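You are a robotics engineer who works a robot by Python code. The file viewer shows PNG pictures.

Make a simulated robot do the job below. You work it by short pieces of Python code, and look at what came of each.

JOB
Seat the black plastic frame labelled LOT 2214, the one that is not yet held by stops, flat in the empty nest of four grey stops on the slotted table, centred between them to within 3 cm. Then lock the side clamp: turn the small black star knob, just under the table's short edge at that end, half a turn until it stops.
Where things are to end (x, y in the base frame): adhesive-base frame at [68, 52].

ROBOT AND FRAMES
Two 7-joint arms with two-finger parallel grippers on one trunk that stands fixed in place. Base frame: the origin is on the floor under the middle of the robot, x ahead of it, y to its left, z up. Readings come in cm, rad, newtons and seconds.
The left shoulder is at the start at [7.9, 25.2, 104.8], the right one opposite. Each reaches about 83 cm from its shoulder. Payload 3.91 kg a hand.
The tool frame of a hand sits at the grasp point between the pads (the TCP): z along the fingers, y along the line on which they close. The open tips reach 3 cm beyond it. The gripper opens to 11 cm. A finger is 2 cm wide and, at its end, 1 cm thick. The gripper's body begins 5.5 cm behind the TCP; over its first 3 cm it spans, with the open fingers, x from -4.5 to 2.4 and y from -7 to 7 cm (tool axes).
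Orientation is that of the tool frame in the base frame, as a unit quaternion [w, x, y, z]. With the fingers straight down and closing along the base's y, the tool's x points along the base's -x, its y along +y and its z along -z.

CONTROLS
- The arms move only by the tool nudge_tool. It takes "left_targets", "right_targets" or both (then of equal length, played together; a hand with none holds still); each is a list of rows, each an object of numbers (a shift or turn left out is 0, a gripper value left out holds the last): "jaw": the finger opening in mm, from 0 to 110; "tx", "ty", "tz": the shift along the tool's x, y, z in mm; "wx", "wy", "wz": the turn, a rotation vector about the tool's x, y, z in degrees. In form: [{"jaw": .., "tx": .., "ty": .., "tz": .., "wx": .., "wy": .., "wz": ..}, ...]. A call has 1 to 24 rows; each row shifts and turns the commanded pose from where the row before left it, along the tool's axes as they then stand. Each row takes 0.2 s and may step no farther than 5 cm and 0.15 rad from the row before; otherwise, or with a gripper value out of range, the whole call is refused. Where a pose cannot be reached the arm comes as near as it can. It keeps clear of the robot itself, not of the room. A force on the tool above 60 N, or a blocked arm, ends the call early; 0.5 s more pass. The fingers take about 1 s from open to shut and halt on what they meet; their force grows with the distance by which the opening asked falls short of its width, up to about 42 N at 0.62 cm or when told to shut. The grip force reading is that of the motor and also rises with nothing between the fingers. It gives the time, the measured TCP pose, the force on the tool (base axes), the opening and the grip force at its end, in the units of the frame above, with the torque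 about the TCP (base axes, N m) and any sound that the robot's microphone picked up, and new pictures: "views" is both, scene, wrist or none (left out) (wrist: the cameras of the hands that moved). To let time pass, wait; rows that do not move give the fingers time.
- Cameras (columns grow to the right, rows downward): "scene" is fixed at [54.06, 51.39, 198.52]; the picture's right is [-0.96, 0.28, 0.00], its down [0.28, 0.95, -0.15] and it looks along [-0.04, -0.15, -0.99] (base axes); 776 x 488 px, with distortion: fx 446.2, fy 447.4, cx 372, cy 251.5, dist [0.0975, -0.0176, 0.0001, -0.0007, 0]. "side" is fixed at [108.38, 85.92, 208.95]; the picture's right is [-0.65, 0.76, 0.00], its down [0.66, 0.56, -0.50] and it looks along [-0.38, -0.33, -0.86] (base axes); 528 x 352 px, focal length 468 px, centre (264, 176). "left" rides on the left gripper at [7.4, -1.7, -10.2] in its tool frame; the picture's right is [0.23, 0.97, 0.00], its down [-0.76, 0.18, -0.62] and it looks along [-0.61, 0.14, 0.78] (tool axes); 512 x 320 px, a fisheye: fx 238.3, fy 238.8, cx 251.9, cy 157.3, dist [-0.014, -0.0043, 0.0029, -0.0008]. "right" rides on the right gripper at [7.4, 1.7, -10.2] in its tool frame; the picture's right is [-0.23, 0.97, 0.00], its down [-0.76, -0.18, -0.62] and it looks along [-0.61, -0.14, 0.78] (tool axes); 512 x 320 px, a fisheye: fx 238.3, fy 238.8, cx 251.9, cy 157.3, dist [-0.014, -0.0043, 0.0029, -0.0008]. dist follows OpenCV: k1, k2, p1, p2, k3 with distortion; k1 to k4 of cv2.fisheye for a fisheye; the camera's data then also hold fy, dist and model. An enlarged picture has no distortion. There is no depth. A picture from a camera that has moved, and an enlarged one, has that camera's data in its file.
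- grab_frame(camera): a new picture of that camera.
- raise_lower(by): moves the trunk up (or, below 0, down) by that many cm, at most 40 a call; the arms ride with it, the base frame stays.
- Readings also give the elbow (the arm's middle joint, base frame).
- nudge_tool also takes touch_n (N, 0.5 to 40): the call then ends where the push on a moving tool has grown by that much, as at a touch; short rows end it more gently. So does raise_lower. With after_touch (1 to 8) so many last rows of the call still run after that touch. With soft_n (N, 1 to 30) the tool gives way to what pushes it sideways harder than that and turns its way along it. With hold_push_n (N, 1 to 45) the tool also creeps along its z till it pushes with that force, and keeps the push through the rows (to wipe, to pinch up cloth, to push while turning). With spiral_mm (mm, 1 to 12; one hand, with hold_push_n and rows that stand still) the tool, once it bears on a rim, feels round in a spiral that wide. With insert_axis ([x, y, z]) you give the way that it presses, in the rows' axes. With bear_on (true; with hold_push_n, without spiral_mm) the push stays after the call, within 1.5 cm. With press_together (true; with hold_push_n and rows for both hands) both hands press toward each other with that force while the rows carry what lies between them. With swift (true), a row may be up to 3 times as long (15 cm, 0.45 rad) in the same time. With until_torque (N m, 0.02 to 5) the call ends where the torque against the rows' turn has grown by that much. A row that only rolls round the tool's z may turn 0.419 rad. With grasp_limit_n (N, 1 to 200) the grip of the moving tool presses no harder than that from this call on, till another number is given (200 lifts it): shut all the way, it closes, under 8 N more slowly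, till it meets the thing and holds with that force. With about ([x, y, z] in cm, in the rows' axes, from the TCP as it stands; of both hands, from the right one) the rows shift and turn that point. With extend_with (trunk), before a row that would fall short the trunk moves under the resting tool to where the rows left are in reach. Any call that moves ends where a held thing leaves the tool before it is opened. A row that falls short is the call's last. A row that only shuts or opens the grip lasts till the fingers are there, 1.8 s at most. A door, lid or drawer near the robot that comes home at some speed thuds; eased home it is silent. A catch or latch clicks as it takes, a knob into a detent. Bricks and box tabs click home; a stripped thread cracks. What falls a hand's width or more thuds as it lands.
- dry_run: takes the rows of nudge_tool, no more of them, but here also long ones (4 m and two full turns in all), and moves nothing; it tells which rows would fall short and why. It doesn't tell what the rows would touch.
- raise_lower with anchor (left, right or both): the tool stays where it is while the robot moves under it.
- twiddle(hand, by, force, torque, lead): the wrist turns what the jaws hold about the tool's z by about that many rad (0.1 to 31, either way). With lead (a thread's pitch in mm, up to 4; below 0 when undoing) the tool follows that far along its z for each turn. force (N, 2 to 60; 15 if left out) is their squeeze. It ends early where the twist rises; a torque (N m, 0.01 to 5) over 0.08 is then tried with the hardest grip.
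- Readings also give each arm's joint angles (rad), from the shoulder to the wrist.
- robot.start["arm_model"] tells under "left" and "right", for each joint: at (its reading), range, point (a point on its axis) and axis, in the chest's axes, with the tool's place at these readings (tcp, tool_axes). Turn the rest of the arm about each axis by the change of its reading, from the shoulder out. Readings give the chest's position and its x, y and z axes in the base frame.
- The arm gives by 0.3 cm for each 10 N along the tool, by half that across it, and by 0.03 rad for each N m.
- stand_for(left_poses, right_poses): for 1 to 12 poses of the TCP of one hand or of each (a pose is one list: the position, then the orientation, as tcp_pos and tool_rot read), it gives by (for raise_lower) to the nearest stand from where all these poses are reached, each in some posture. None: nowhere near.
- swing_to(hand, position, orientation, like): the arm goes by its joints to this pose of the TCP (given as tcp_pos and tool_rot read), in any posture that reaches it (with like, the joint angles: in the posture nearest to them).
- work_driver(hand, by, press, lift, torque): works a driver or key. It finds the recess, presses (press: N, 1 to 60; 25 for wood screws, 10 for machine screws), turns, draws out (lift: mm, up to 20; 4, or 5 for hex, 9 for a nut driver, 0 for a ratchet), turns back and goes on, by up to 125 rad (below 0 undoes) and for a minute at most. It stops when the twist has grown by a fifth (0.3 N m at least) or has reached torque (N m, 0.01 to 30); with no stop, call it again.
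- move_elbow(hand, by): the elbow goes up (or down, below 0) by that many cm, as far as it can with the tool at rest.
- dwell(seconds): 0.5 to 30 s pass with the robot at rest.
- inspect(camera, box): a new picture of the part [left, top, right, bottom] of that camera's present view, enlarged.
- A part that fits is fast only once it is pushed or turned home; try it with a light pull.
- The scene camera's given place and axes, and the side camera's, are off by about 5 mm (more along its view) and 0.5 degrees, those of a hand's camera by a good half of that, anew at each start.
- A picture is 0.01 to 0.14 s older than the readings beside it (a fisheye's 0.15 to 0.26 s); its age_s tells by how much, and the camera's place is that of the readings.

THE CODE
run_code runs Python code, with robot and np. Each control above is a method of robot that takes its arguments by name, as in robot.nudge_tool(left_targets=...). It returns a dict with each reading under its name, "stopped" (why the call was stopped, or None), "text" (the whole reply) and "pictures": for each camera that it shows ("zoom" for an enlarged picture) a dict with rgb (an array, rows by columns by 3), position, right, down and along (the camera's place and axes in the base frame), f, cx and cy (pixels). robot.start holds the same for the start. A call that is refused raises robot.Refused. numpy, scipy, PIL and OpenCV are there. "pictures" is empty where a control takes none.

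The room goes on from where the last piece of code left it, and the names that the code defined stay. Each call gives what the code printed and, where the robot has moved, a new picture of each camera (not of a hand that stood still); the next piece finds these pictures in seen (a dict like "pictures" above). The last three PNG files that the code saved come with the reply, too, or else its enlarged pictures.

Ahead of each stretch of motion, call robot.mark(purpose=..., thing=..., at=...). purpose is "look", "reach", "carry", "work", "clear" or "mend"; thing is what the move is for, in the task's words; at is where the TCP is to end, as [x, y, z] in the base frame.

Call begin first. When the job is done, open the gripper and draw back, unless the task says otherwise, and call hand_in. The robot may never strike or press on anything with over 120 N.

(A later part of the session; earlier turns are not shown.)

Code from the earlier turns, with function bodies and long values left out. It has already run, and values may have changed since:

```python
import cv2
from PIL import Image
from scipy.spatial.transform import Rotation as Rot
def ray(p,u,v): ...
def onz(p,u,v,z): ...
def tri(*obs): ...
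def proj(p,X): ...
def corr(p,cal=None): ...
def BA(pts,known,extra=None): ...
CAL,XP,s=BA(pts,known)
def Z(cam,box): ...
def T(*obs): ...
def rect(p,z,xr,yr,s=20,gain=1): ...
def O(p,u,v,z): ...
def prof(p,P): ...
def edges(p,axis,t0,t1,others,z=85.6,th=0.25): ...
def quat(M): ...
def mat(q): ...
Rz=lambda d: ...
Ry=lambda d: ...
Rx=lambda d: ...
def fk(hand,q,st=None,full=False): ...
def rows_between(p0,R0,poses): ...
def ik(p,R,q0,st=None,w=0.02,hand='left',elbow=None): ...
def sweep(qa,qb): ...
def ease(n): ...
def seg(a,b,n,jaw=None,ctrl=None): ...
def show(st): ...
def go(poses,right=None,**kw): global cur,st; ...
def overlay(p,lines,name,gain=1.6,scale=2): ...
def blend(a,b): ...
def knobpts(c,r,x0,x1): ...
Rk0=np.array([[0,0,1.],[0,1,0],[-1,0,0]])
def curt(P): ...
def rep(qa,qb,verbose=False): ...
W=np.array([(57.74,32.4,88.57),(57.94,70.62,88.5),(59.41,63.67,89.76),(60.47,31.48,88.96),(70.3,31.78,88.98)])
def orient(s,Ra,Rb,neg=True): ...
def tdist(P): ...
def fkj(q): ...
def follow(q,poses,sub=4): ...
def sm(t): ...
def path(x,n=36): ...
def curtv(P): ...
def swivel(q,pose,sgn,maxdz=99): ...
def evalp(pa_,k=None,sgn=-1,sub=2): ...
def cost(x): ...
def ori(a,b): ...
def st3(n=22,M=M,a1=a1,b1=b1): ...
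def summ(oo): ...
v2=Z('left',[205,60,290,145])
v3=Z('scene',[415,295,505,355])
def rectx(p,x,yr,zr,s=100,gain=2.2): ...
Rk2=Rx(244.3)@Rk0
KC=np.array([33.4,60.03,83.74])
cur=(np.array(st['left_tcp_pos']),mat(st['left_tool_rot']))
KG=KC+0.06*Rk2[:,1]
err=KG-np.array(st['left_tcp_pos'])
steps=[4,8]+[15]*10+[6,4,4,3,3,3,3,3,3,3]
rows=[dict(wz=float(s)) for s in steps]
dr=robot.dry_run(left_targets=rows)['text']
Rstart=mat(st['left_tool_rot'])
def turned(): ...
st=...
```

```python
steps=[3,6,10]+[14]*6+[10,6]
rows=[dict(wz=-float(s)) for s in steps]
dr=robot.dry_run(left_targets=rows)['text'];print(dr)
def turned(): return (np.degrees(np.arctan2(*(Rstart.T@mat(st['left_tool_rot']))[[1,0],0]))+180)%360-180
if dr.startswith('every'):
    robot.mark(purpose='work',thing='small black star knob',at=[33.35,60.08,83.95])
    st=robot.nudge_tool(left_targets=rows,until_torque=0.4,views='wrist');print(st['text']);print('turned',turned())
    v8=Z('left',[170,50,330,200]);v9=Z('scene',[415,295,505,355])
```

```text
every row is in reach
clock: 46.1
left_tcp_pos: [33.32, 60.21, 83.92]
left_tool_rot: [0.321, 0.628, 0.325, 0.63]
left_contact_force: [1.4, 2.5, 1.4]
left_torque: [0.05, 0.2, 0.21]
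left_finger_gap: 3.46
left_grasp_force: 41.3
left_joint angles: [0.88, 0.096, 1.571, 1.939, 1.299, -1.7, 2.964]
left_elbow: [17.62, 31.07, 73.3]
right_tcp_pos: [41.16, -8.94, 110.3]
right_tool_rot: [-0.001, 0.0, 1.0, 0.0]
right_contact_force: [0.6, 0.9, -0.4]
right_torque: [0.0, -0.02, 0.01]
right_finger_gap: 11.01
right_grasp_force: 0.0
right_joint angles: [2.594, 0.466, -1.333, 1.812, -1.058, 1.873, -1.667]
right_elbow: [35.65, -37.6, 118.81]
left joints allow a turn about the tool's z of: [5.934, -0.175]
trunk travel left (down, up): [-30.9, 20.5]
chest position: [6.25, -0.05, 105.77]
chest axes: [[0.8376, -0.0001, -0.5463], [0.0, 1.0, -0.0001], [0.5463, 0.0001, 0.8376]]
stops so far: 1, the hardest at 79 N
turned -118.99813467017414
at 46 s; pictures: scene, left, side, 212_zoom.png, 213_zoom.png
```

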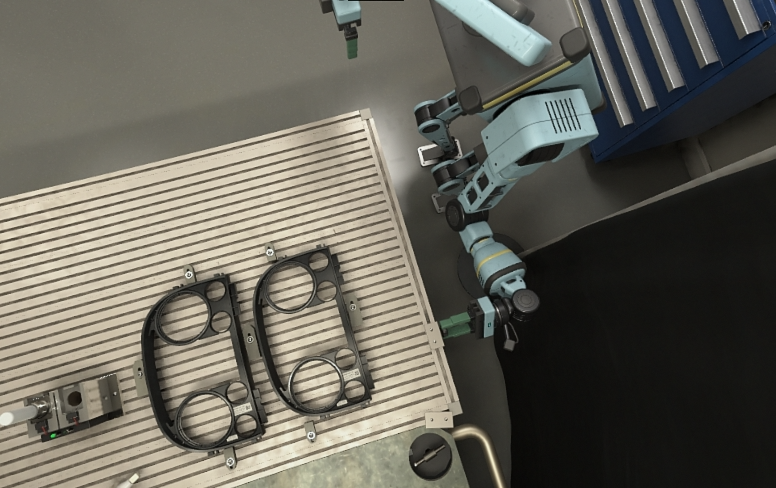

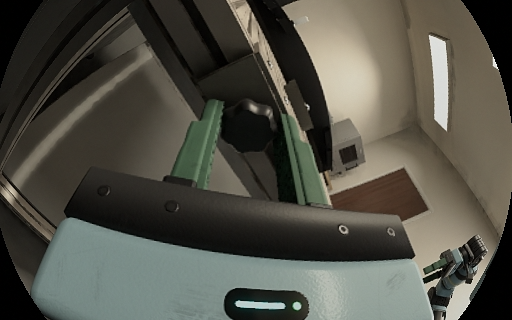

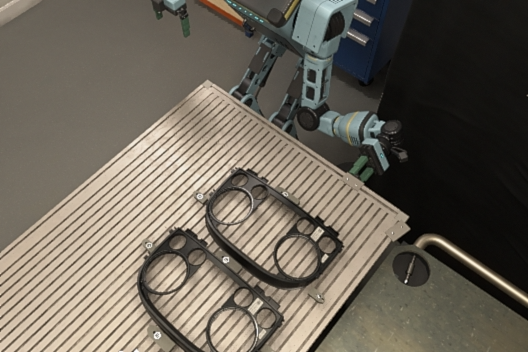

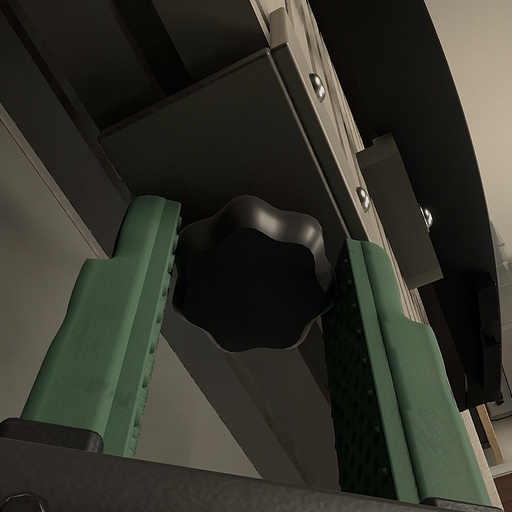

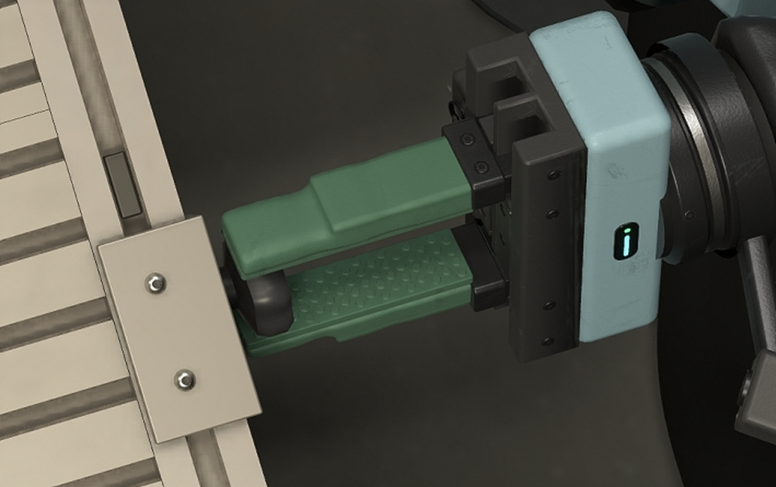

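```python
robot.mark(purpose='work',thing='small black star knob',at=[33.35,60.1,83.95])
st=robot.nudge_tool(left_targets=[dict(jaw=48),dict(wz=8),dict(wz=18),dict(wz=22),dict(wz=18),dict(wz=9),dict(wz=0),dict(jaw=0),dict(jaw=0)]);show(st);a_=turned();print('rolled back to',a_)
va=Z('left',[170,50,330,200])
if st['stopped'] is None and st['left_finger_gap']>3:
    steps=[5,10,12,10,6,4,3,2,2,2,2,2,2,2,2,2,2,2,2]
    st=robot.nudge_tool(left_targets=[dict(wz=-float(s)) for s in steps],until_torque=0.4,views='wrist');print(st['text']);print('turned',turned()-a_)
    vb=Z('left',[170,50,330,200]);vc=Z('scene',[415,295,505,355])
```

```text
stopped None t 48.7
  left_tcp_pos [33.4, 60.27, 84.01]
  left_tool_rot [-0.131, 0.693, -0.13, 0.697]
  left_contact_force [0.8, 2.2, 1.4]
  left_torque [0.03, -0.04, 0.09]
  left_finger_gap 3.46
  left_grasp_force 41.6
  left_joint angles [0.777, 0.099, 1.503, 1.936, 1.375, -1.595, 1.669]
  left_elbow [14.57, 31.52, 72.76]
  chest position [6.24, -0.05, 105.76]
rolled back to -43.368418611071945
clock: 51.5
left_tcp_pos: [33.39, 60.25, 83.88]
left_tool_rot: [0.208, 0.674, 0.209, 0.678]
left_contact_force: [0.5, 0.8, -0.1]
left_torque: [0.03, -0.05, -0.02]
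left_finger_gap: 3.46
left_grasp_force: 42.4
left_joint angles: [0.846, 0.096, 1.55, 1.936, 1.325, -1.665, 2.621]
left_elbow: [16.79, 31.07, 73.09]
right_tcp_pos: [41.15, -8.96, 110.31]
right_tool_rot: [-0.001, 0.0, 1.0, 0.0]
right_contact_force: [0.2, -0.2, -0.3]
right_torque: [-0.02, 0.01, 0.01]
right_finger_gap: 11.01
right_grasp_force: 0.0
right_joint angles: [2.592, 0.466, -1.333, 1.812, -1.058, 1.873, -1.667]
right_elbow: [35.65, -37.6, 118.81]
left joints allow a turn about the tool's z of: [5.585, -0.524]
trunk travel left (down, up): [-31.0, 20.5]
chest position: [6.23, -0.06, 105.79]
chest axes: [[0.8378, 0.0, -0.546], [0.0, 1.0, 0.0], [0.546, 0.0, 0.8378]]
stops so far: 1, the hardest at 79 N
stopped in row 12 (left hand): the torque grew by the amount asked; the commanded pose is now the measured one
turned -55.55137935114149
at 51 s; pictures: scene, left, side, 216_zoom.png, 218_zoom.png, 219_zoom.png
```

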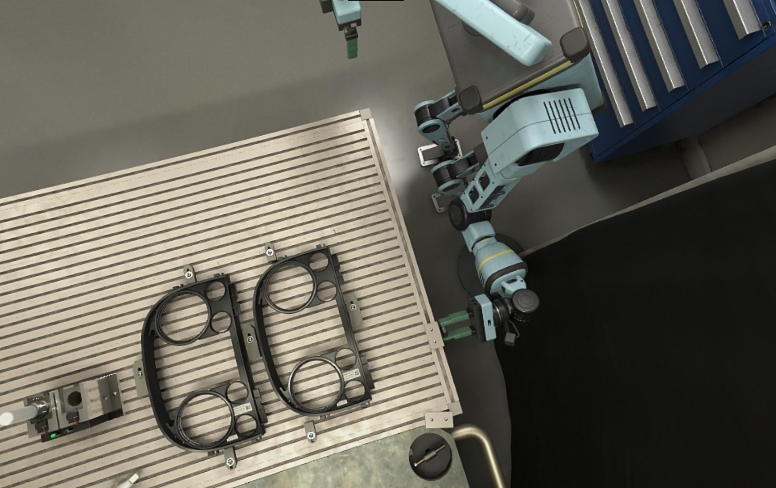

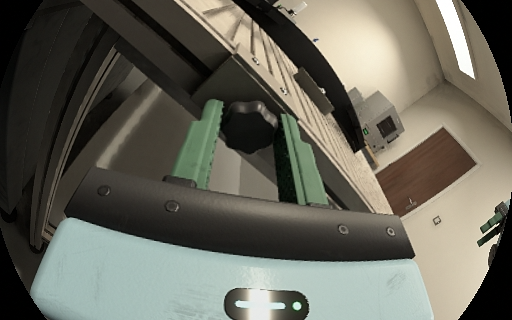

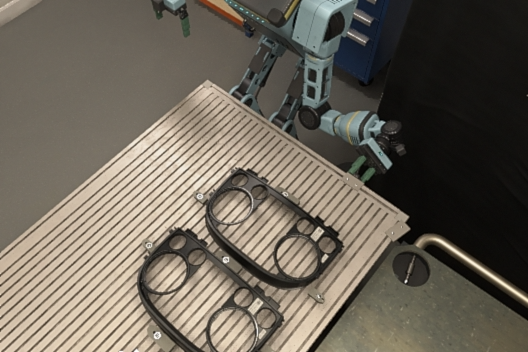

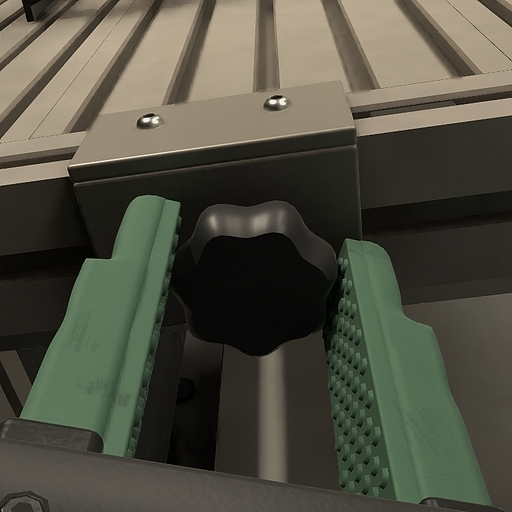

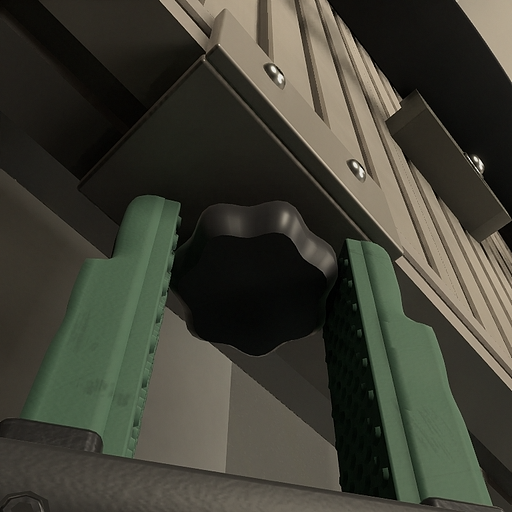

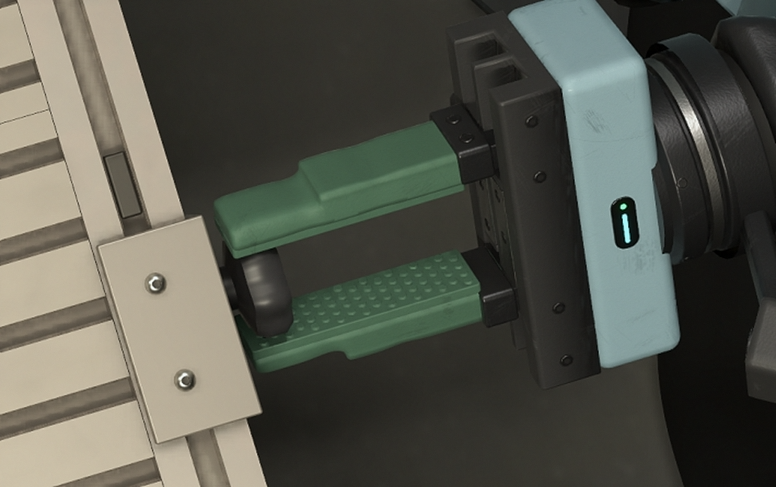

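```python
vd=Z('left',[205,80,295,170])
i0=rectx(v2,34.75,(57,63),(81,87));i1=rectx(vd,34.75,(57,63),(81,87))
Image.fromarray(np.hstack([i0,i1])).save('kx.png')
```

```text
at 51 s; pictures: kx.png
```

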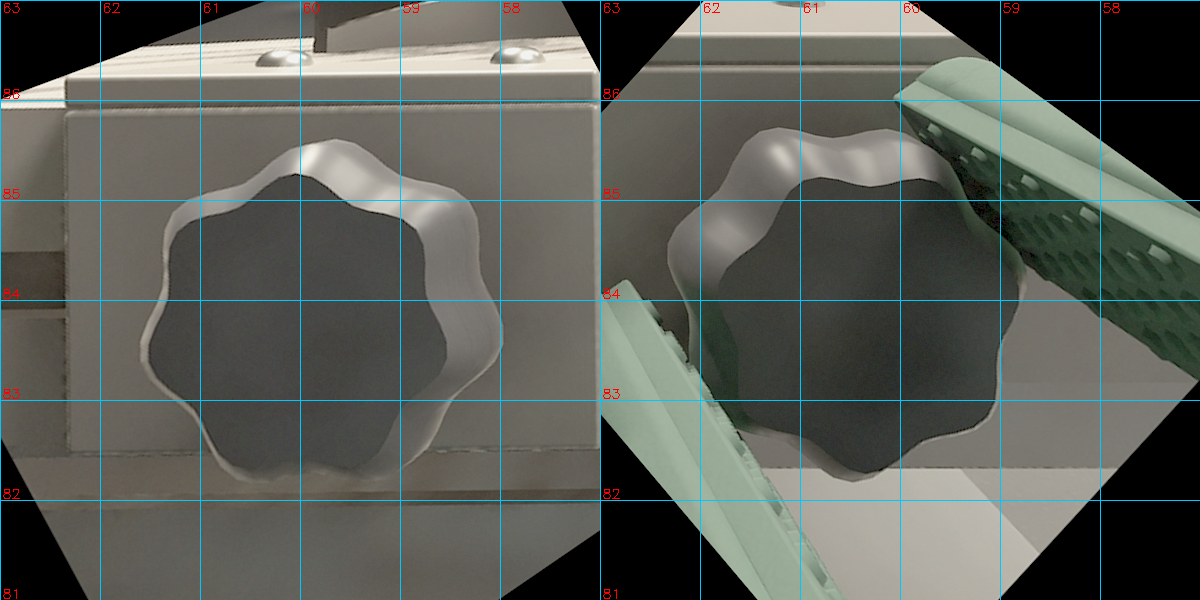

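```python
cur=(np.array(st['left_tcp_pos']),mat(st['left_tool_rot']));b,R_=cur
F_=np.array([27,53,88.])
ps=[(b,R_,60),(b+[-1.3,0,0],R_,72),(b+[-3.0,-0.2,0.1],R_,84),(b+[-4.3,-1.6,0.9],R_,90),(b+[-5.3,-4,2.3],R_,90),(b+[-6,-6,3.4],R_,90),(F_,R_,90)]
o=follow(st['left_joint angles'],ps);print(summ(o),o[-1][1][3])
dr=robot.dry_run(left_targets=rows_between(*cur,ps))['text'];print(dr)
if dr.startswith('every') and curtv(np.array([P[5] for _,P in o]))>10:
    robot.mark(purpose='clear',thing='small black star knob',at=[float(v) for v in F_])
    go(ps)
    e1=Z('scene',[120,225,480,475]);overlay(e1,[W],'e1.png',gain=1.1,scale=1)
    e2=Z('side',[190,155,360,310]);overlay(e2,[W],'e2.png',gain=1.3,scale=2)
    fr_=robot.grab_frame(camera='left')['pictures']['left'];fr_['cam']='left';u,v=proj(corr(fr_),[35,60.1,83.8])[0];print(u,v)
    e3=Z('left',[int(u-40),int(max(0,v-40)),int(u+40),int(v+40)]);Image.fromarray(rectx(e3,34.75,(57,63),(81,87))).save('e3.png')
```

```text
curt 12.8 wristcurt 10.3 tab 19.4 lim 0.18 maxq2 0.10 [14.25 27.26 71.96]
every row is in reach
stopped None t 53.5
  left_tcp_pos [27.0, 52.88, 88.09]
  left_tool_rot [0.208, 0.674, 0.211, 0.677]
  left_contact_force [-1.4, -1.0, 1.1]
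  left_torque [0.0, -0.02, 0.02]
  left_finger_gap 8.93
  left_grasp_force 0.1
  left_joint angles [0.688, -0.037, 1.634, 2.279, 1.524, -1.681, 2.838]
  left_elbow [11.51, 27.08, 71.78]
  chest position [6.25, -0.06, 105.76]
154.2828328699351 68.38369490463809
at 54 s; pictures: scene, left, side, e1.png, e2.png, e3.png
```

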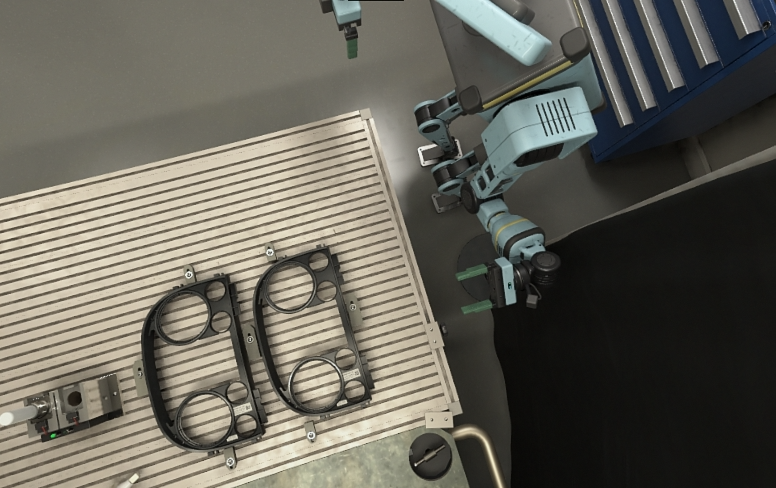

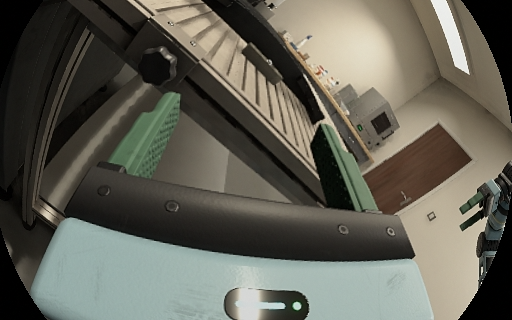

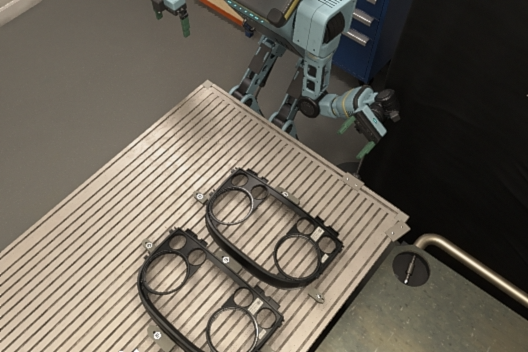

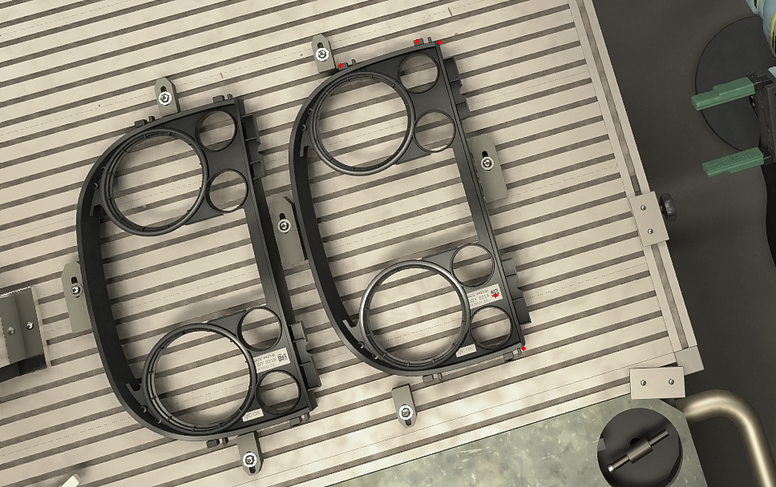

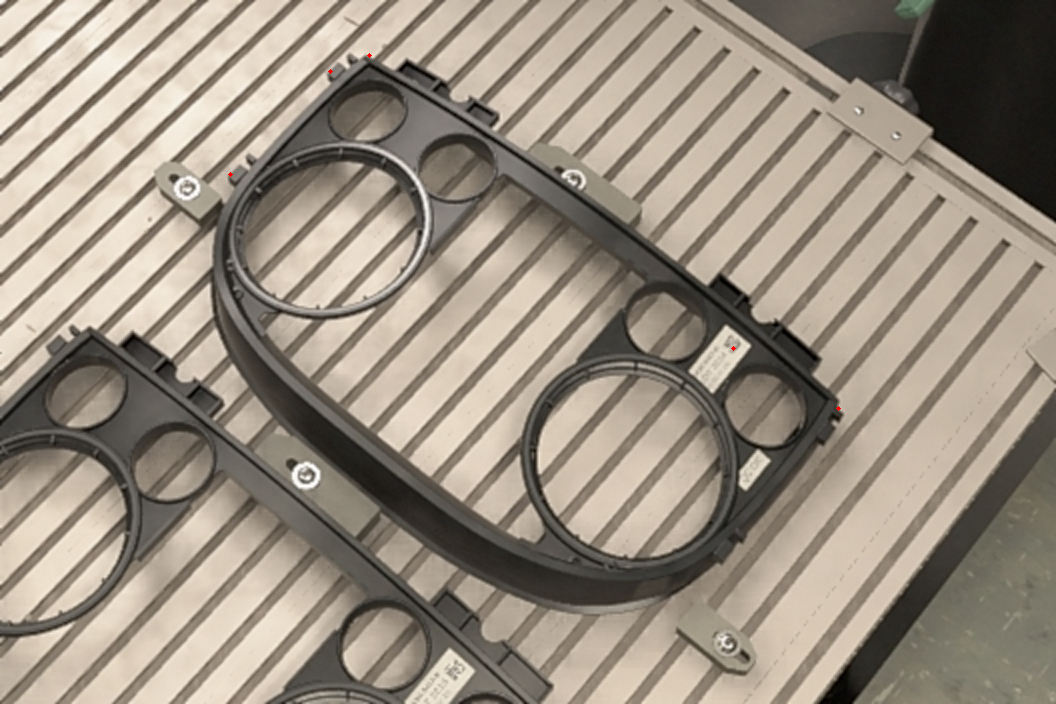

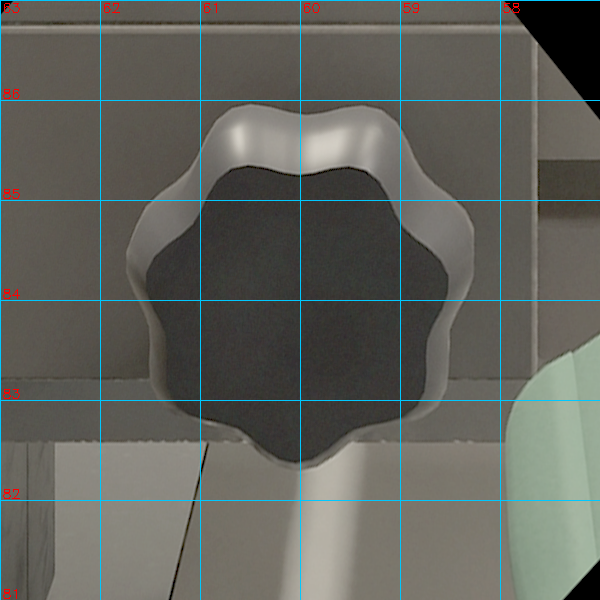

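Request:
hand_in()

```text
Handed in.
```

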